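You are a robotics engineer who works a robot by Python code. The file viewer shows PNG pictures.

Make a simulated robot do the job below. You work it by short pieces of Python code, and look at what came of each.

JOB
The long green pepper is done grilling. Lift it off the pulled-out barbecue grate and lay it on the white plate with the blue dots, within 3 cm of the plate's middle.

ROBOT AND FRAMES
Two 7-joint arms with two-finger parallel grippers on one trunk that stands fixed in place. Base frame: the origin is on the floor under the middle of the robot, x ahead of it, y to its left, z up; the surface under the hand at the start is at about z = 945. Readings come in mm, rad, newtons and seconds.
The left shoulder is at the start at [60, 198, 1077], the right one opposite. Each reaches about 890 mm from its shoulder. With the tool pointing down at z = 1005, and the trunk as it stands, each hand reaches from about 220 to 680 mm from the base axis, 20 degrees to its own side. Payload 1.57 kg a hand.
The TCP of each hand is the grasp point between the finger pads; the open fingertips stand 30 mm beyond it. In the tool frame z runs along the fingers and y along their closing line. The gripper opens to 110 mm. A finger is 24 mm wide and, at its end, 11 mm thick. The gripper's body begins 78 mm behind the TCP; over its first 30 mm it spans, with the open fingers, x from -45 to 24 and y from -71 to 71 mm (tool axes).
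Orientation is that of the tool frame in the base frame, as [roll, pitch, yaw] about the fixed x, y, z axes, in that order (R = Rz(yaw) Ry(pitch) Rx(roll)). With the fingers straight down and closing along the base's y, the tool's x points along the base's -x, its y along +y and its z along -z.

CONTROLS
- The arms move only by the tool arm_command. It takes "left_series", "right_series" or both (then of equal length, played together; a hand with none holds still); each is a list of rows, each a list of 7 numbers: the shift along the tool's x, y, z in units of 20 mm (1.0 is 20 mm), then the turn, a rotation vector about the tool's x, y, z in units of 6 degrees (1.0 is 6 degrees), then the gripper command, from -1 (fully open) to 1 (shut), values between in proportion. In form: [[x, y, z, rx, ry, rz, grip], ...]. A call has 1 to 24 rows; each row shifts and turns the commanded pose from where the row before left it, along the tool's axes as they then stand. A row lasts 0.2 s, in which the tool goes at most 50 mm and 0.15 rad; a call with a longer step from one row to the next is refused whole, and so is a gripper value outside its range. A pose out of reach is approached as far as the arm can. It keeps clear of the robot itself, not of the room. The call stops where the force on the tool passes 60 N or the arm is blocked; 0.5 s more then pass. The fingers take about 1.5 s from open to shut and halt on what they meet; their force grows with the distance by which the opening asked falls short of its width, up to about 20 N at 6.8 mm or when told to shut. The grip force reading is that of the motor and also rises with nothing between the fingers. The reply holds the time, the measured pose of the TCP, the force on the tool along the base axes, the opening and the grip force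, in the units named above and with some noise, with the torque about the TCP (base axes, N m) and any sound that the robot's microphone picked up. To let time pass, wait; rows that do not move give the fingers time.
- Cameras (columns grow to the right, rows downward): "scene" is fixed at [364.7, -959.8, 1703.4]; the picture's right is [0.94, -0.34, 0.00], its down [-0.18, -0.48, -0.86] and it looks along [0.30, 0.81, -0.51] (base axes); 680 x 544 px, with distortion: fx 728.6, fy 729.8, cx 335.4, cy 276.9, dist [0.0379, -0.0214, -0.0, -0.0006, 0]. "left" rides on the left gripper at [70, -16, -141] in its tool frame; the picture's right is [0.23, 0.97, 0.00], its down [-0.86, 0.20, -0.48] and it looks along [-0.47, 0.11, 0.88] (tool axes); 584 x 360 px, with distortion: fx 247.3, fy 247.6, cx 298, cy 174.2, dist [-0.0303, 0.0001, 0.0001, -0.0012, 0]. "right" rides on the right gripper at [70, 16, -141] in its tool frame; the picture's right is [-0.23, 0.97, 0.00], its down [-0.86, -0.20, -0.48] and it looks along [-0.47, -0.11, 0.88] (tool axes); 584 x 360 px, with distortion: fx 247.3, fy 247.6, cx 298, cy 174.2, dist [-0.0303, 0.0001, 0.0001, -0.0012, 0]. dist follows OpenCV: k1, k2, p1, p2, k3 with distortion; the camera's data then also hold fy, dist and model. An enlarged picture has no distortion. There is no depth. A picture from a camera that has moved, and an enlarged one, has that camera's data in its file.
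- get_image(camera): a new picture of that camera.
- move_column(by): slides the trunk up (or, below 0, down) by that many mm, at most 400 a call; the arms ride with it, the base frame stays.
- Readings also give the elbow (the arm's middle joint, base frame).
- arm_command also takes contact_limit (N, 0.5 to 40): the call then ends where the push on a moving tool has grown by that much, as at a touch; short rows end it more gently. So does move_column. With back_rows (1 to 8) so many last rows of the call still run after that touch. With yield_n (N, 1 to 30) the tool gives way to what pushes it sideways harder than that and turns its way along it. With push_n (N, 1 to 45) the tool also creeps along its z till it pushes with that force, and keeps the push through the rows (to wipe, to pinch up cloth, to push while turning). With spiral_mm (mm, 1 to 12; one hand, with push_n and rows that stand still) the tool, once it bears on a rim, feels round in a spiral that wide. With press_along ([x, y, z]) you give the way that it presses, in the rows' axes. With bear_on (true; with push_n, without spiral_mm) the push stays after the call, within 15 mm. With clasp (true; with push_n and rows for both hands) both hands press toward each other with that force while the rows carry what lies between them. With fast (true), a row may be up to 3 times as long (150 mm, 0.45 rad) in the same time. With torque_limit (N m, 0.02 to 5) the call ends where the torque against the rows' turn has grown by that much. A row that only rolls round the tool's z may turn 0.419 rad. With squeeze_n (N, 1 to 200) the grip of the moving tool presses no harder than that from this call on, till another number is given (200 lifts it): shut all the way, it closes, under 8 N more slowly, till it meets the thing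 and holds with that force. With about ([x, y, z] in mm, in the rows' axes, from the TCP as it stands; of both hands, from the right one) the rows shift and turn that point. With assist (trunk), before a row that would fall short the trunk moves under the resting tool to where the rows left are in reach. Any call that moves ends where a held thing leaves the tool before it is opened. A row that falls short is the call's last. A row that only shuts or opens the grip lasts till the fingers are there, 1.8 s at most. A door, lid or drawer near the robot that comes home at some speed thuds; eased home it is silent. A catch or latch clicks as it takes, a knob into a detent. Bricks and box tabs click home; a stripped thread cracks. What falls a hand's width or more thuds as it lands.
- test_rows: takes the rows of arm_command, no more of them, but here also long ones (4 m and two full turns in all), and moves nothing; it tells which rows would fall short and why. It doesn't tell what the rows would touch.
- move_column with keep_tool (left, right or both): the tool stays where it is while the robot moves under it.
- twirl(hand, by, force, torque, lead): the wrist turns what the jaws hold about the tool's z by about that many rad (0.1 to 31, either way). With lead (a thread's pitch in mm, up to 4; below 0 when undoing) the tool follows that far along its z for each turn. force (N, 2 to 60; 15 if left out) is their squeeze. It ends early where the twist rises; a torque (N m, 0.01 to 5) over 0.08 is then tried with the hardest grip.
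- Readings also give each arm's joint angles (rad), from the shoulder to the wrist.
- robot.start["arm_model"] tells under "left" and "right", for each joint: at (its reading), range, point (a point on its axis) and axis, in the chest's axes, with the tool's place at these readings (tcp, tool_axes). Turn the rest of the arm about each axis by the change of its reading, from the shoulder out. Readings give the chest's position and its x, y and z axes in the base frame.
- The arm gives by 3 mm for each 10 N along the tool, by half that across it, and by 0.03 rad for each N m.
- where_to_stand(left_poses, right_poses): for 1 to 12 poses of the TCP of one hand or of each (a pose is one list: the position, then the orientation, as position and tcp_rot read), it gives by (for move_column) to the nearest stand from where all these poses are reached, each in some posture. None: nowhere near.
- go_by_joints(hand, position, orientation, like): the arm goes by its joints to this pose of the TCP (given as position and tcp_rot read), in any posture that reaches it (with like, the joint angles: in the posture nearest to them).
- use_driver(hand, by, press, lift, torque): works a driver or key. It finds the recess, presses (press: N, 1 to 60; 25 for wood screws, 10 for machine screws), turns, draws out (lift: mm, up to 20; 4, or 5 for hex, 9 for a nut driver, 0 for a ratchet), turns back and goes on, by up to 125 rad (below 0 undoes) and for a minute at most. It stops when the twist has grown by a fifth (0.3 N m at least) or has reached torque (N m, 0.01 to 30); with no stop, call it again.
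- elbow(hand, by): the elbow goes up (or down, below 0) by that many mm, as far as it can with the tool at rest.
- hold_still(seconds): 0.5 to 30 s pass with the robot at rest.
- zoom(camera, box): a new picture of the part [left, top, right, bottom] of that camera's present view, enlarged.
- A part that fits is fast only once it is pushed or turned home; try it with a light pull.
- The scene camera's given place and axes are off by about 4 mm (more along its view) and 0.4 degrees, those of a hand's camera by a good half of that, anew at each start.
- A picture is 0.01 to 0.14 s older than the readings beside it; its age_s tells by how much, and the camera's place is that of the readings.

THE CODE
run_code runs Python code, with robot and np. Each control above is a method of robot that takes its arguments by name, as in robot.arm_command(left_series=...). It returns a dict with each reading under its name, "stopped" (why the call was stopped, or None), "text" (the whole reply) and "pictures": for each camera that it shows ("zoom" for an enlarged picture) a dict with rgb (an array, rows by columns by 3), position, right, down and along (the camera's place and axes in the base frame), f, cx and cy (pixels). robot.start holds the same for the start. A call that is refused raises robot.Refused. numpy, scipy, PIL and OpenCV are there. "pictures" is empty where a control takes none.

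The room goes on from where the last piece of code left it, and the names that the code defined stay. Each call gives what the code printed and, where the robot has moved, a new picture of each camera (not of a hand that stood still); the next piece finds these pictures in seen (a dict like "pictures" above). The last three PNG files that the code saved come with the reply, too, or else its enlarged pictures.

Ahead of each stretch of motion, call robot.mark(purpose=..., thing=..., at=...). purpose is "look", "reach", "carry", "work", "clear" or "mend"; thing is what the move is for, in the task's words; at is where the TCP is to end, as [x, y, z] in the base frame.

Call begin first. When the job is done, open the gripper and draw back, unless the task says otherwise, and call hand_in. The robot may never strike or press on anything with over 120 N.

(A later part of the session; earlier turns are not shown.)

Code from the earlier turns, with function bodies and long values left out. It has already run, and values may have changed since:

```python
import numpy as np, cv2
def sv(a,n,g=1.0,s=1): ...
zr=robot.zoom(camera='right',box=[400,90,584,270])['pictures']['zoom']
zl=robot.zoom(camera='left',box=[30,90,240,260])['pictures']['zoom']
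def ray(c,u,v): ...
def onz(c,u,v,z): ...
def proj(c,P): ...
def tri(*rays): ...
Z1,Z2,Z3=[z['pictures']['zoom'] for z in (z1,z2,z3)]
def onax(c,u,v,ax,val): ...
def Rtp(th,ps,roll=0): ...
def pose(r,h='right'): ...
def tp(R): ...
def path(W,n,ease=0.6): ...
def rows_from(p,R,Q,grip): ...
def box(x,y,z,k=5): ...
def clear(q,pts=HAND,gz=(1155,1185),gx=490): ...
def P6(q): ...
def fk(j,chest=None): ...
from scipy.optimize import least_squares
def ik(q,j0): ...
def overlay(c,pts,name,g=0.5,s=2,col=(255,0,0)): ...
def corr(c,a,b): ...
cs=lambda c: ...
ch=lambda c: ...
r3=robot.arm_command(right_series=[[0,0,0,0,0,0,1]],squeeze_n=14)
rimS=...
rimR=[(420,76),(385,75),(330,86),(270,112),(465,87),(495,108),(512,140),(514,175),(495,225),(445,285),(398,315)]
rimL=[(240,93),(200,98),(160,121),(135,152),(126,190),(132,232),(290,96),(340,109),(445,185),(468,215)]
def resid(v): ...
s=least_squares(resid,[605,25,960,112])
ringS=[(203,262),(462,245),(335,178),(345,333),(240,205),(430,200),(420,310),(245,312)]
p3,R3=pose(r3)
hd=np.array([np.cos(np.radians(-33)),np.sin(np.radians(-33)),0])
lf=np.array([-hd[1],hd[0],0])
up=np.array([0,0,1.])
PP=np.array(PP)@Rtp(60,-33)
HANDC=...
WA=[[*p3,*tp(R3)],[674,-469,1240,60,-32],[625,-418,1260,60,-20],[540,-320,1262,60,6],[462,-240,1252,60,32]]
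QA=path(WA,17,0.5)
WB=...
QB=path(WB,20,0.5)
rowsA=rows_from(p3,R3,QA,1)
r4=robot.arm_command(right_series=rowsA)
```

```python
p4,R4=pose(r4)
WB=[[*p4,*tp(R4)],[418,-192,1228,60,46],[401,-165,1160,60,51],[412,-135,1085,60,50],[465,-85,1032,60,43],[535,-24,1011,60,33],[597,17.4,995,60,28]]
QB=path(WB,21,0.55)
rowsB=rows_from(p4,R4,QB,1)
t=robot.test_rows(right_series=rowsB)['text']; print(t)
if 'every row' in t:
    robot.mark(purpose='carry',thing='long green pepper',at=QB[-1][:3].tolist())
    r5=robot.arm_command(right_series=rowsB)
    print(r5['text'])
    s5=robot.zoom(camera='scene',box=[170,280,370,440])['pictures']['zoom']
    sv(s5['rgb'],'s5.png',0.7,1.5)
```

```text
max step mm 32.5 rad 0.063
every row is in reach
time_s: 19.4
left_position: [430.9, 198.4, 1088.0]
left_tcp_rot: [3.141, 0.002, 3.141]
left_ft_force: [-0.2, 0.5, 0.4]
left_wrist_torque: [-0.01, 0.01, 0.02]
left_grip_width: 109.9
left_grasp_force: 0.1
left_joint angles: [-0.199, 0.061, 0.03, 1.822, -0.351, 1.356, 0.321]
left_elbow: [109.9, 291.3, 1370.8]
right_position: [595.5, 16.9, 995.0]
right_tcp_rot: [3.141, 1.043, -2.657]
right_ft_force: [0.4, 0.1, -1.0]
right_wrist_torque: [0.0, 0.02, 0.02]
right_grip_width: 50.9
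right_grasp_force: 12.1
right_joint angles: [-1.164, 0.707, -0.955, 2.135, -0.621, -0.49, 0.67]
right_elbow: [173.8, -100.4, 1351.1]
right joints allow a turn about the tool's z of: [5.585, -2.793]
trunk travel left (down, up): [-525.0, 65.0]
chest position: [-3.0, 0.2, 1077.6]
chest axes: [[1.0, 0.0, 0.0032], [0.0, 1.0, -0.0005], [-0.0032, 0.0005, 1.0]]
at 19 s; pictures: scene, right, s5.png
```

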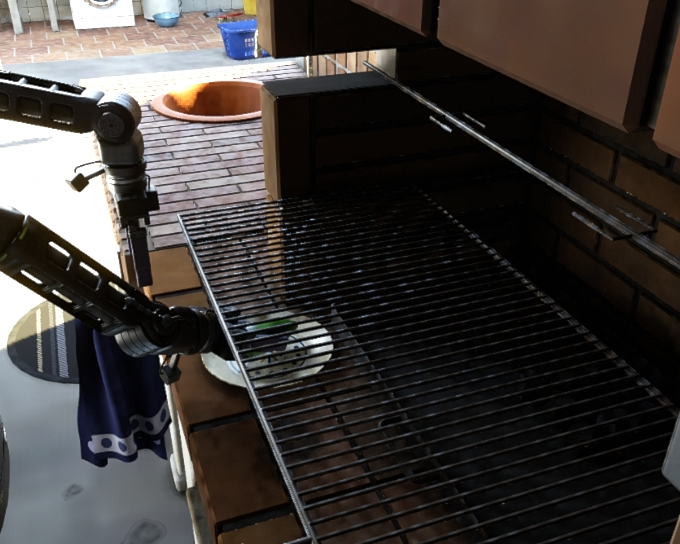

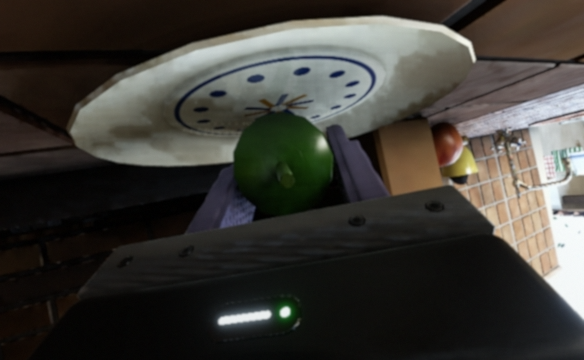

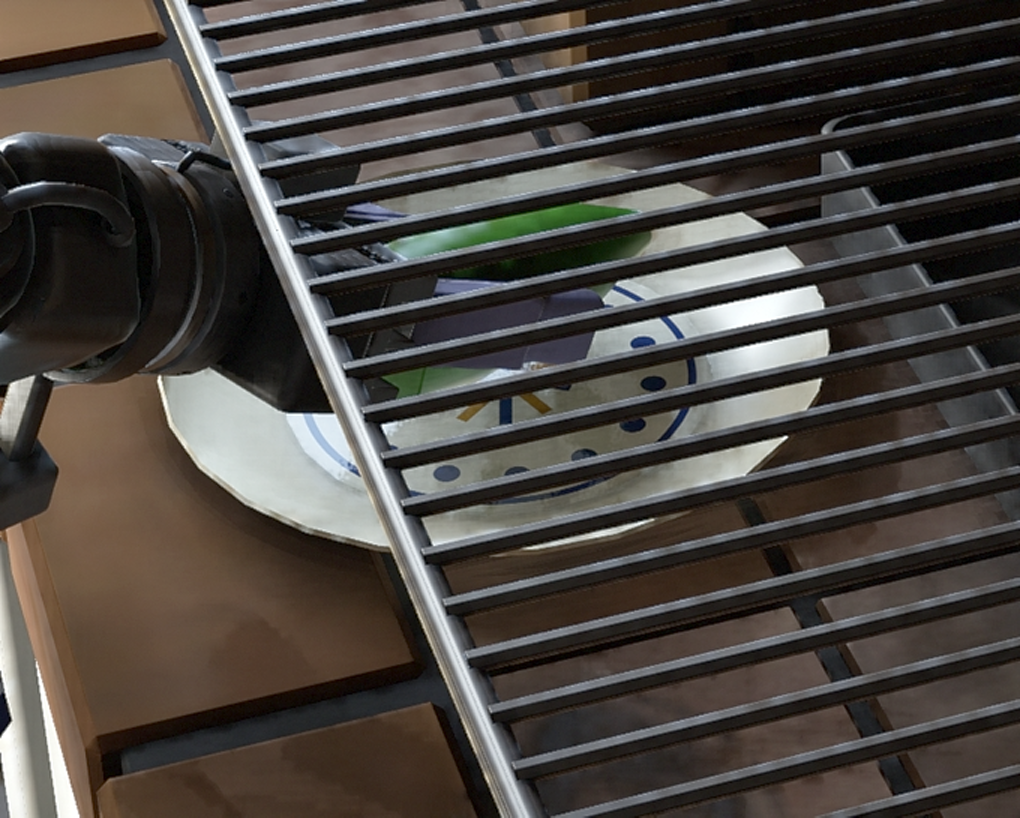

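```python
p5,R5=pose(r5)
print(tri(ray(ch(seen['right']),280,108),ray(cs(Z2),335,256)))
Q=np.array([[597,17.6,z,60,28] for z in np.arange(992,972,-2.5)])
rows=rows_from(p5,R5,Q,1)
robot.mark(purpose='carry',thing='long green pepper',at=[597,17.6,980])
r6=robot.arm_command(right_series=rows,contact_limit=2.5)
print(r6['text'])
```

```text
(array([608.5,  22.1, 949.9]), [0.5, 0.5])
max step mm 3.4 rad 0.006
time_s: 21.8
left_position: [431.0, 198.5, 1087.9]
left_tcp_rot: [3.141, 0.002, 3.141]
left_ft_force: [-0.1, -0.7, -0.1]
left_wrist_torque: [0.01, -0.01, 0.01]
left_grip_width: 109.9
left_grasp_force: 0.0
left_joint angles: [-0.199, 0.061, 0.03, 1.82, -0.351, 1.356, 0.319]
left_elbow: [113.7, 292.9, 1370.5]
right_position: [597.5, 17.8, 975.6]
right_tcp_rot: [-3.139, 1.044, -2.652]
right_ft_force: [-0.6, -0.5, -0.8]
right_wrist_torque: [0.0, 0.07, 0.01]
right_grip_width: 50.9
right_grasp_force: 12.2
right_joint angles: [-1.15, 0.78, -0.955, 2.131, -0.586, -0.553, 0.675]
right_elbow: [181.5, -79.7, 1335.4]
right joints allow a turn about the tool's z of: [5.585, -2.618]
trunk travel left (down, up): [-525.0, 65.0]
chest position: [-3.0, 0.2, 1077.3]
chest axes: [[1.0, 0.0, 0.0031], [0.0, 1.0, -0.0005], [-0.0031, 0.0005, 1.0]]
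stopped in row 8 (right hand): the force on the tool changed by as much as was asked; the commanded pose now lies on the row's line, as far along as the tool got
at 22 s; pictures: scene, right
```

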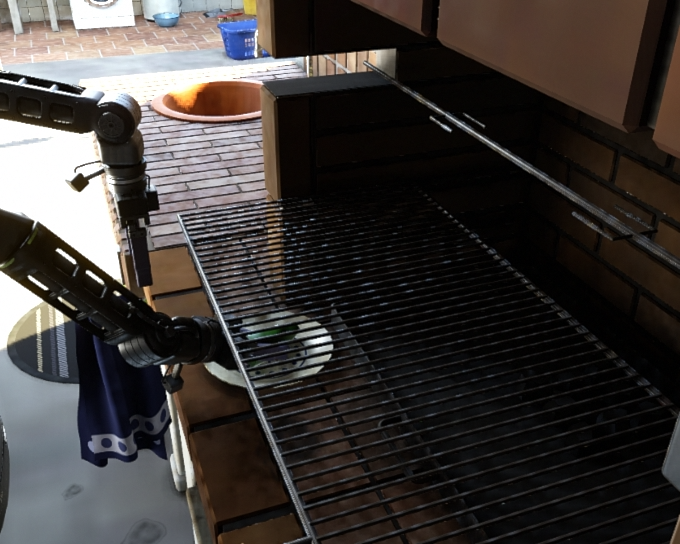

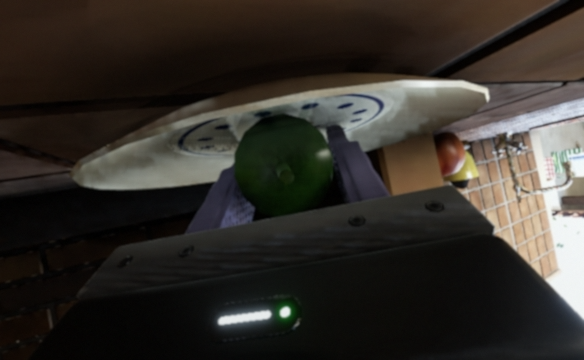

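```python
p6,R6=pose(r6)
d=R6.T@np.array([0,0,1.0])/20
robot.mark(purpose='clear',thing='long green pepper',at=(p6+[0,0,1]).tolist())
r7=robot.arm_command(right_series=[[*map(float,d),0,0,0,-0.1],[0,0,0,0,0,0,-0.4]])
print(r7['text'])
s7=robot.zoom(camera='scene',box=[170,280,370,440])['pictures']['zoom']
sv(s7['rgb'],'s7.png',0.7,1.5)
```

```text
time_s: 23.2
left_position: [430.9, 198.4, 1087.9]
left_tcp_rot: [3.141, 0.002, 3.141]
left_ft_force: [0.8, 0.4, -0.3]
left_wrist_torque: [0.01, 0.0, -0.03]
left_grip_width: 109.9
left_grasp_force: 0.0
left_joint angles: [-0.199, 0.061, 0.03, 1.82, -0.351, 1.356, 0.319]
left_elbow: [113.7, 292.9, 1370.5]
right_position: [597.2, 18.7, 976.1]
right_tcp_rot: [-3.137, 1.044, -2.65]
right_ft_force: [1.0, -0.1, -0.8]
right_wrist_torque: [-0.02, 0.03, 0.02]
right_grip_width: 76.9
right_grasp_force: 0.1
right_joint angles: [-1.152, 0.777, -0.958, 2.135, -0.588, -0.552, 0.672]
right_elbow: [179.3, -80.7, 1337.9]
right joints allow a turn about the tool's z of: [5.585, -2.618]
trunk travel left (down, up): [-525.0, 65.0]
chest position: [-3.0, 0.2, 1077.4]
chest axes: [[1.0, 0.0, 0.0032], [0.0, 1.0, -0.0005], [-0.0032, 0.0005, 1.0]]
at 23 s; pictures: scene, right, s7.png
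```

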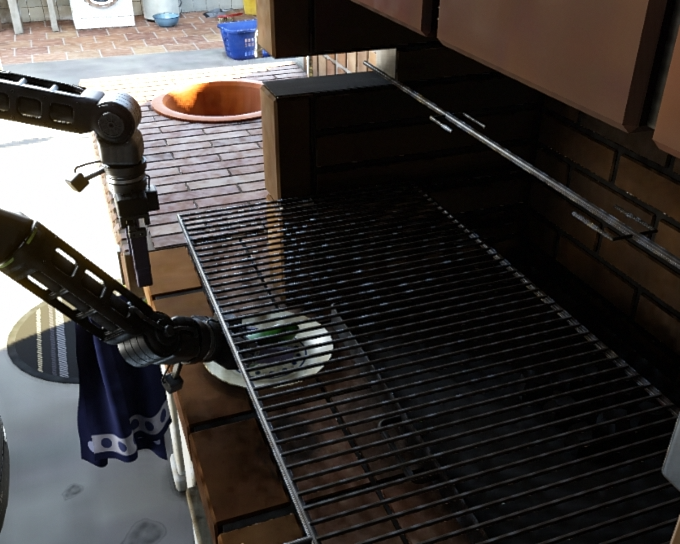

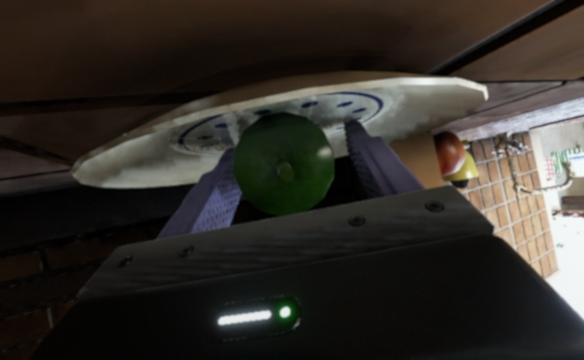

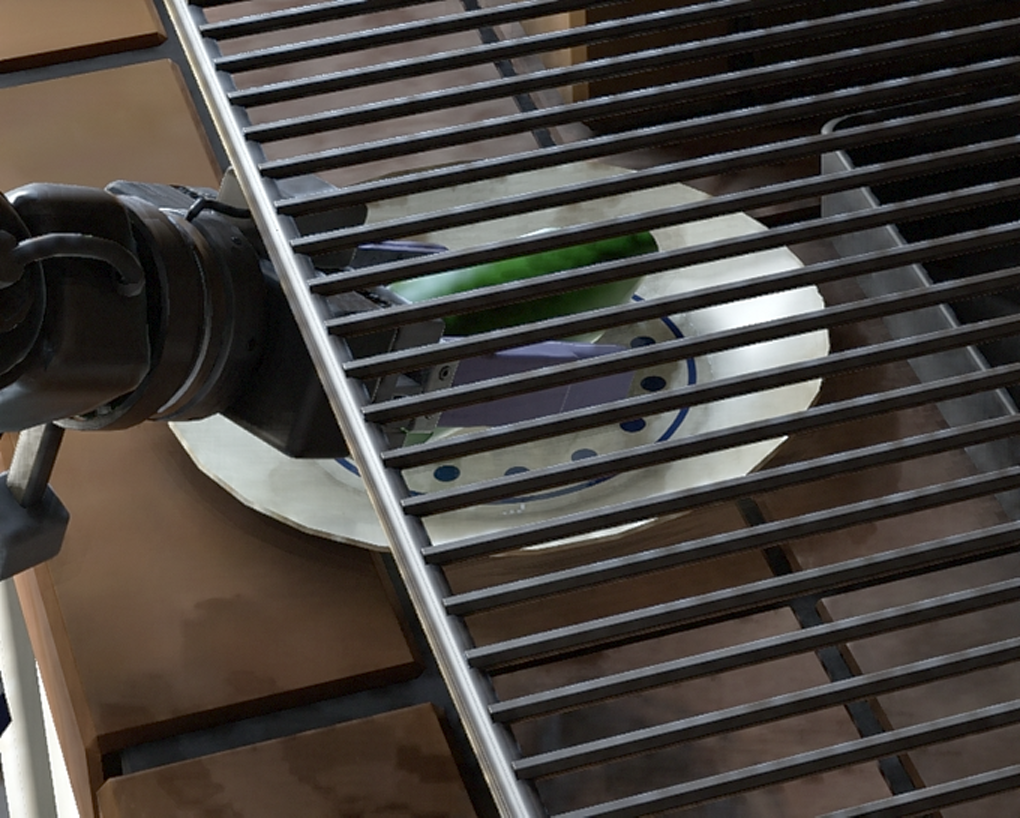

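```python
p7,R7=pose(r7)
a=p7-75*R7[:,2]
W=[[*p7,*tp(R7)],[*a,60,28],[490,-52,1032,60,34],[445,-105,1042,60,44]]
Q=path(W,12,0.7)
for q in Q: print(q,np.array(clear(q,HANDC,(1159,1178),491)))
rows=rows_from(p7,R7,Q,np.r_[[-0.4]*2,np.linspace(-0.46,-1,10)])
t=robot.test_rows(right_series=rows)['text']; print(t)
if 'every row' in t and min(clear(q,HANDC,(1159,1178),491)[0] for q in Q)>15:
    robot.mark(purpose='clear',thing='long green pepper',at=Q[-1][:3].tolist())
    r8=robot.arm_command(right_series=rows)
    print(r8['text'])
    s8=robot.zoom(camera='scene',box=[170,280,370,440])['pictures']['zoom']
    h8=robot.zoom(camera='right',box=[130,20,400,186])['pictures']['zoom']
    sv(s8['rgb'],'s8.png',0.7,2); sv(h8['rgb'],'h8.png',0.7,2)
```

```text
[591.2  16.3 980.9  59.8  27.9] [  43.3  955.5 1159.9]
[581.4  11.9 988.4  59.9  27.9] [  42.3  962.9 1167.2]
[568.3   5.3 997.6  59.9  28. ] [  34.4  972.2 1176.2]
[ 552.5   -3.7 1007.3   60.    28. ] [  24.7  981.9 1185.7]
[ 535.   -14.9 1016.    60.    28.1] [  23.6  990.6 1194.4]
[ 516.2  -28.8 1023.6   60.    29.8] [  26.3  998.2 1202. ]
[ 497.9  -44.5 1029.7   60.    32.7] [  28.7 1004.3 1208.1]
[ 481.8  -60.2 1034.2   60.    35.4] [  34.7 1008.8 1212.6]
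[ 468.2  -75.2 1037.6   60.    38.1] [  41.8 1012.2 1216. ]
[ 457.4  -88.4 1040.    60.    40.7] [  47.8 1014.6 1218.3]
[ 449.6  -98.6 1041.3   60.    42.7] [  52.1 1015.9 1219.7]
[ 445. -105. 1042.   60.   44.] [  53.6 1016.6 1220.4]
max step mm 24.8 rad 0.050
every row is in reach
time_s: 26.8
left_position: [431.0, 198.1, 1088.0]
left_tcp_rot: [3.141, 0.002, 3.141]
left_ft_force: [-0.4, -0.2, 0.5]
left_wrist_torque: [0.01, -0.01, -0.01]
left_grip_width: 109.9
left_grasp_force: 0.0
left_joint angles: [-0.199, 0.063, 0.03, 1.819, -0.351, 1.358, 0.319]
left_elbow: [114.3, 290.0, 1365.6]
right_position: [446.1, -106.0, 1039.8]
right_tcp_rot: [3.128, 1.053, -2.386]
right_ft_force: [-0.8, -0.4, -0.5]
right_wrist_torque: [0.0, -0.04, 0.02]
right_grip_width: 110.1
right_grasp_force: 0.1
right_joint angles: [-1.916, 0.389, -2.121, 2.546, -1.55, -0.81, 0.881]
right_elbow: [55.4, -202.9, 1387.5]
right joints allow a turn about the tool's z of: [2.094, -3.84]
trunk travel left (down, up): [-525.0, 65.0]
chest position: [-3.4, -0.2, 1076.9]
chest axes: [[1.0, 0.0, 0.0035], [0.0, 1.0, -0.0001], [-0.0035, 0.0001, 1.0]]
at 27 s; pictures: scene, right, s8.png, h8.png
```

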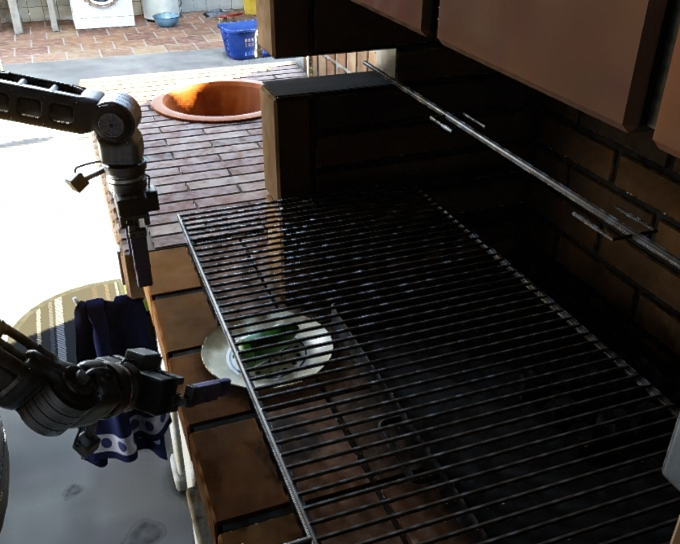

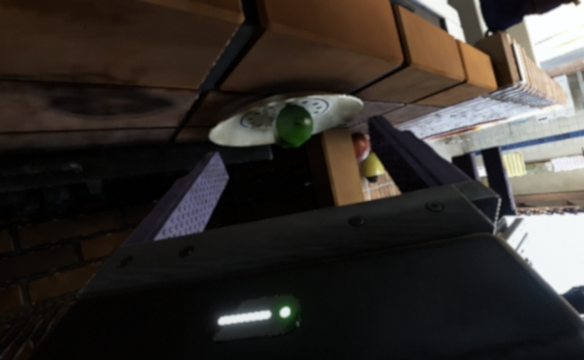

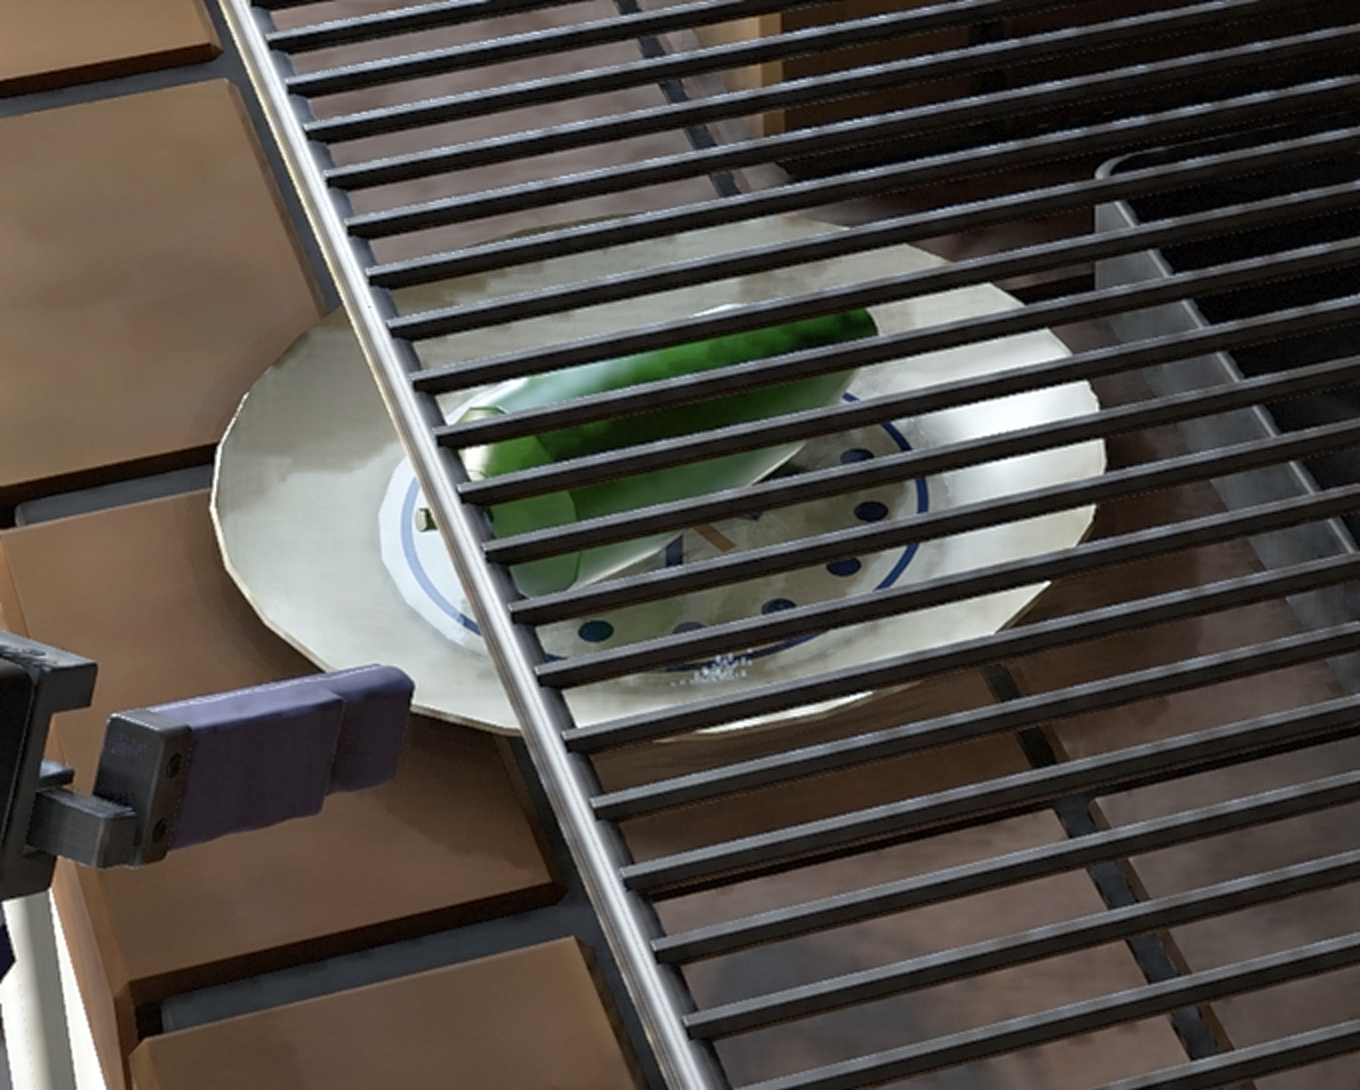

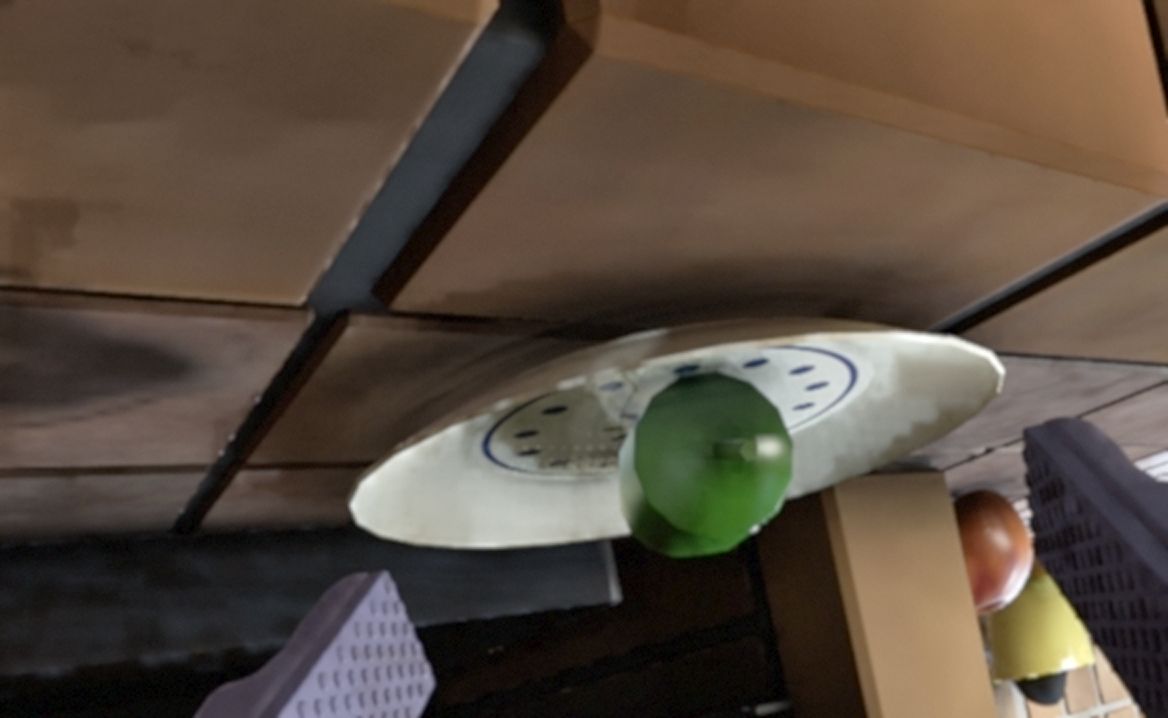

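```python
st,e=tri(ray(cs(s8),422/2,518/2),ray(ch(h8),770/2,447/2)); print('stem tip',st,e)
b,e=tri(ray(cs(s8),520/2,503/2),ray(ch(h8),713/2,455/2)); print('thick ring',b,e)
tip=onz(cs(s8),868/2,325/2,970); print('tip',tip)
C=np.array([608,22.5])
for n,m in (('body middle',(b+tip)/2),('mass centre',b+0.41*(tip-b)),('with stem',(st+tip)/2)): print(n,m,round(float(np.linalg.norm(m[:2]-C)),1))
```

```text
stem tip [542.1   3.2 978.6] [0.9, 0.9]
thick ring [567.2   3.8 974.2] [1.0, 1.0]
tip [671.8  54.9 970. ]
body middle [619.5  29.4 972.1] 13.4
mass centre [610.1  24.8 972.5] 3.1
with stem [607.   29.1 974.3] 6.7
at 27 s; pictures: none, as the robot has not moved
```

Request:
hand_in()

```text
Handed in.
```

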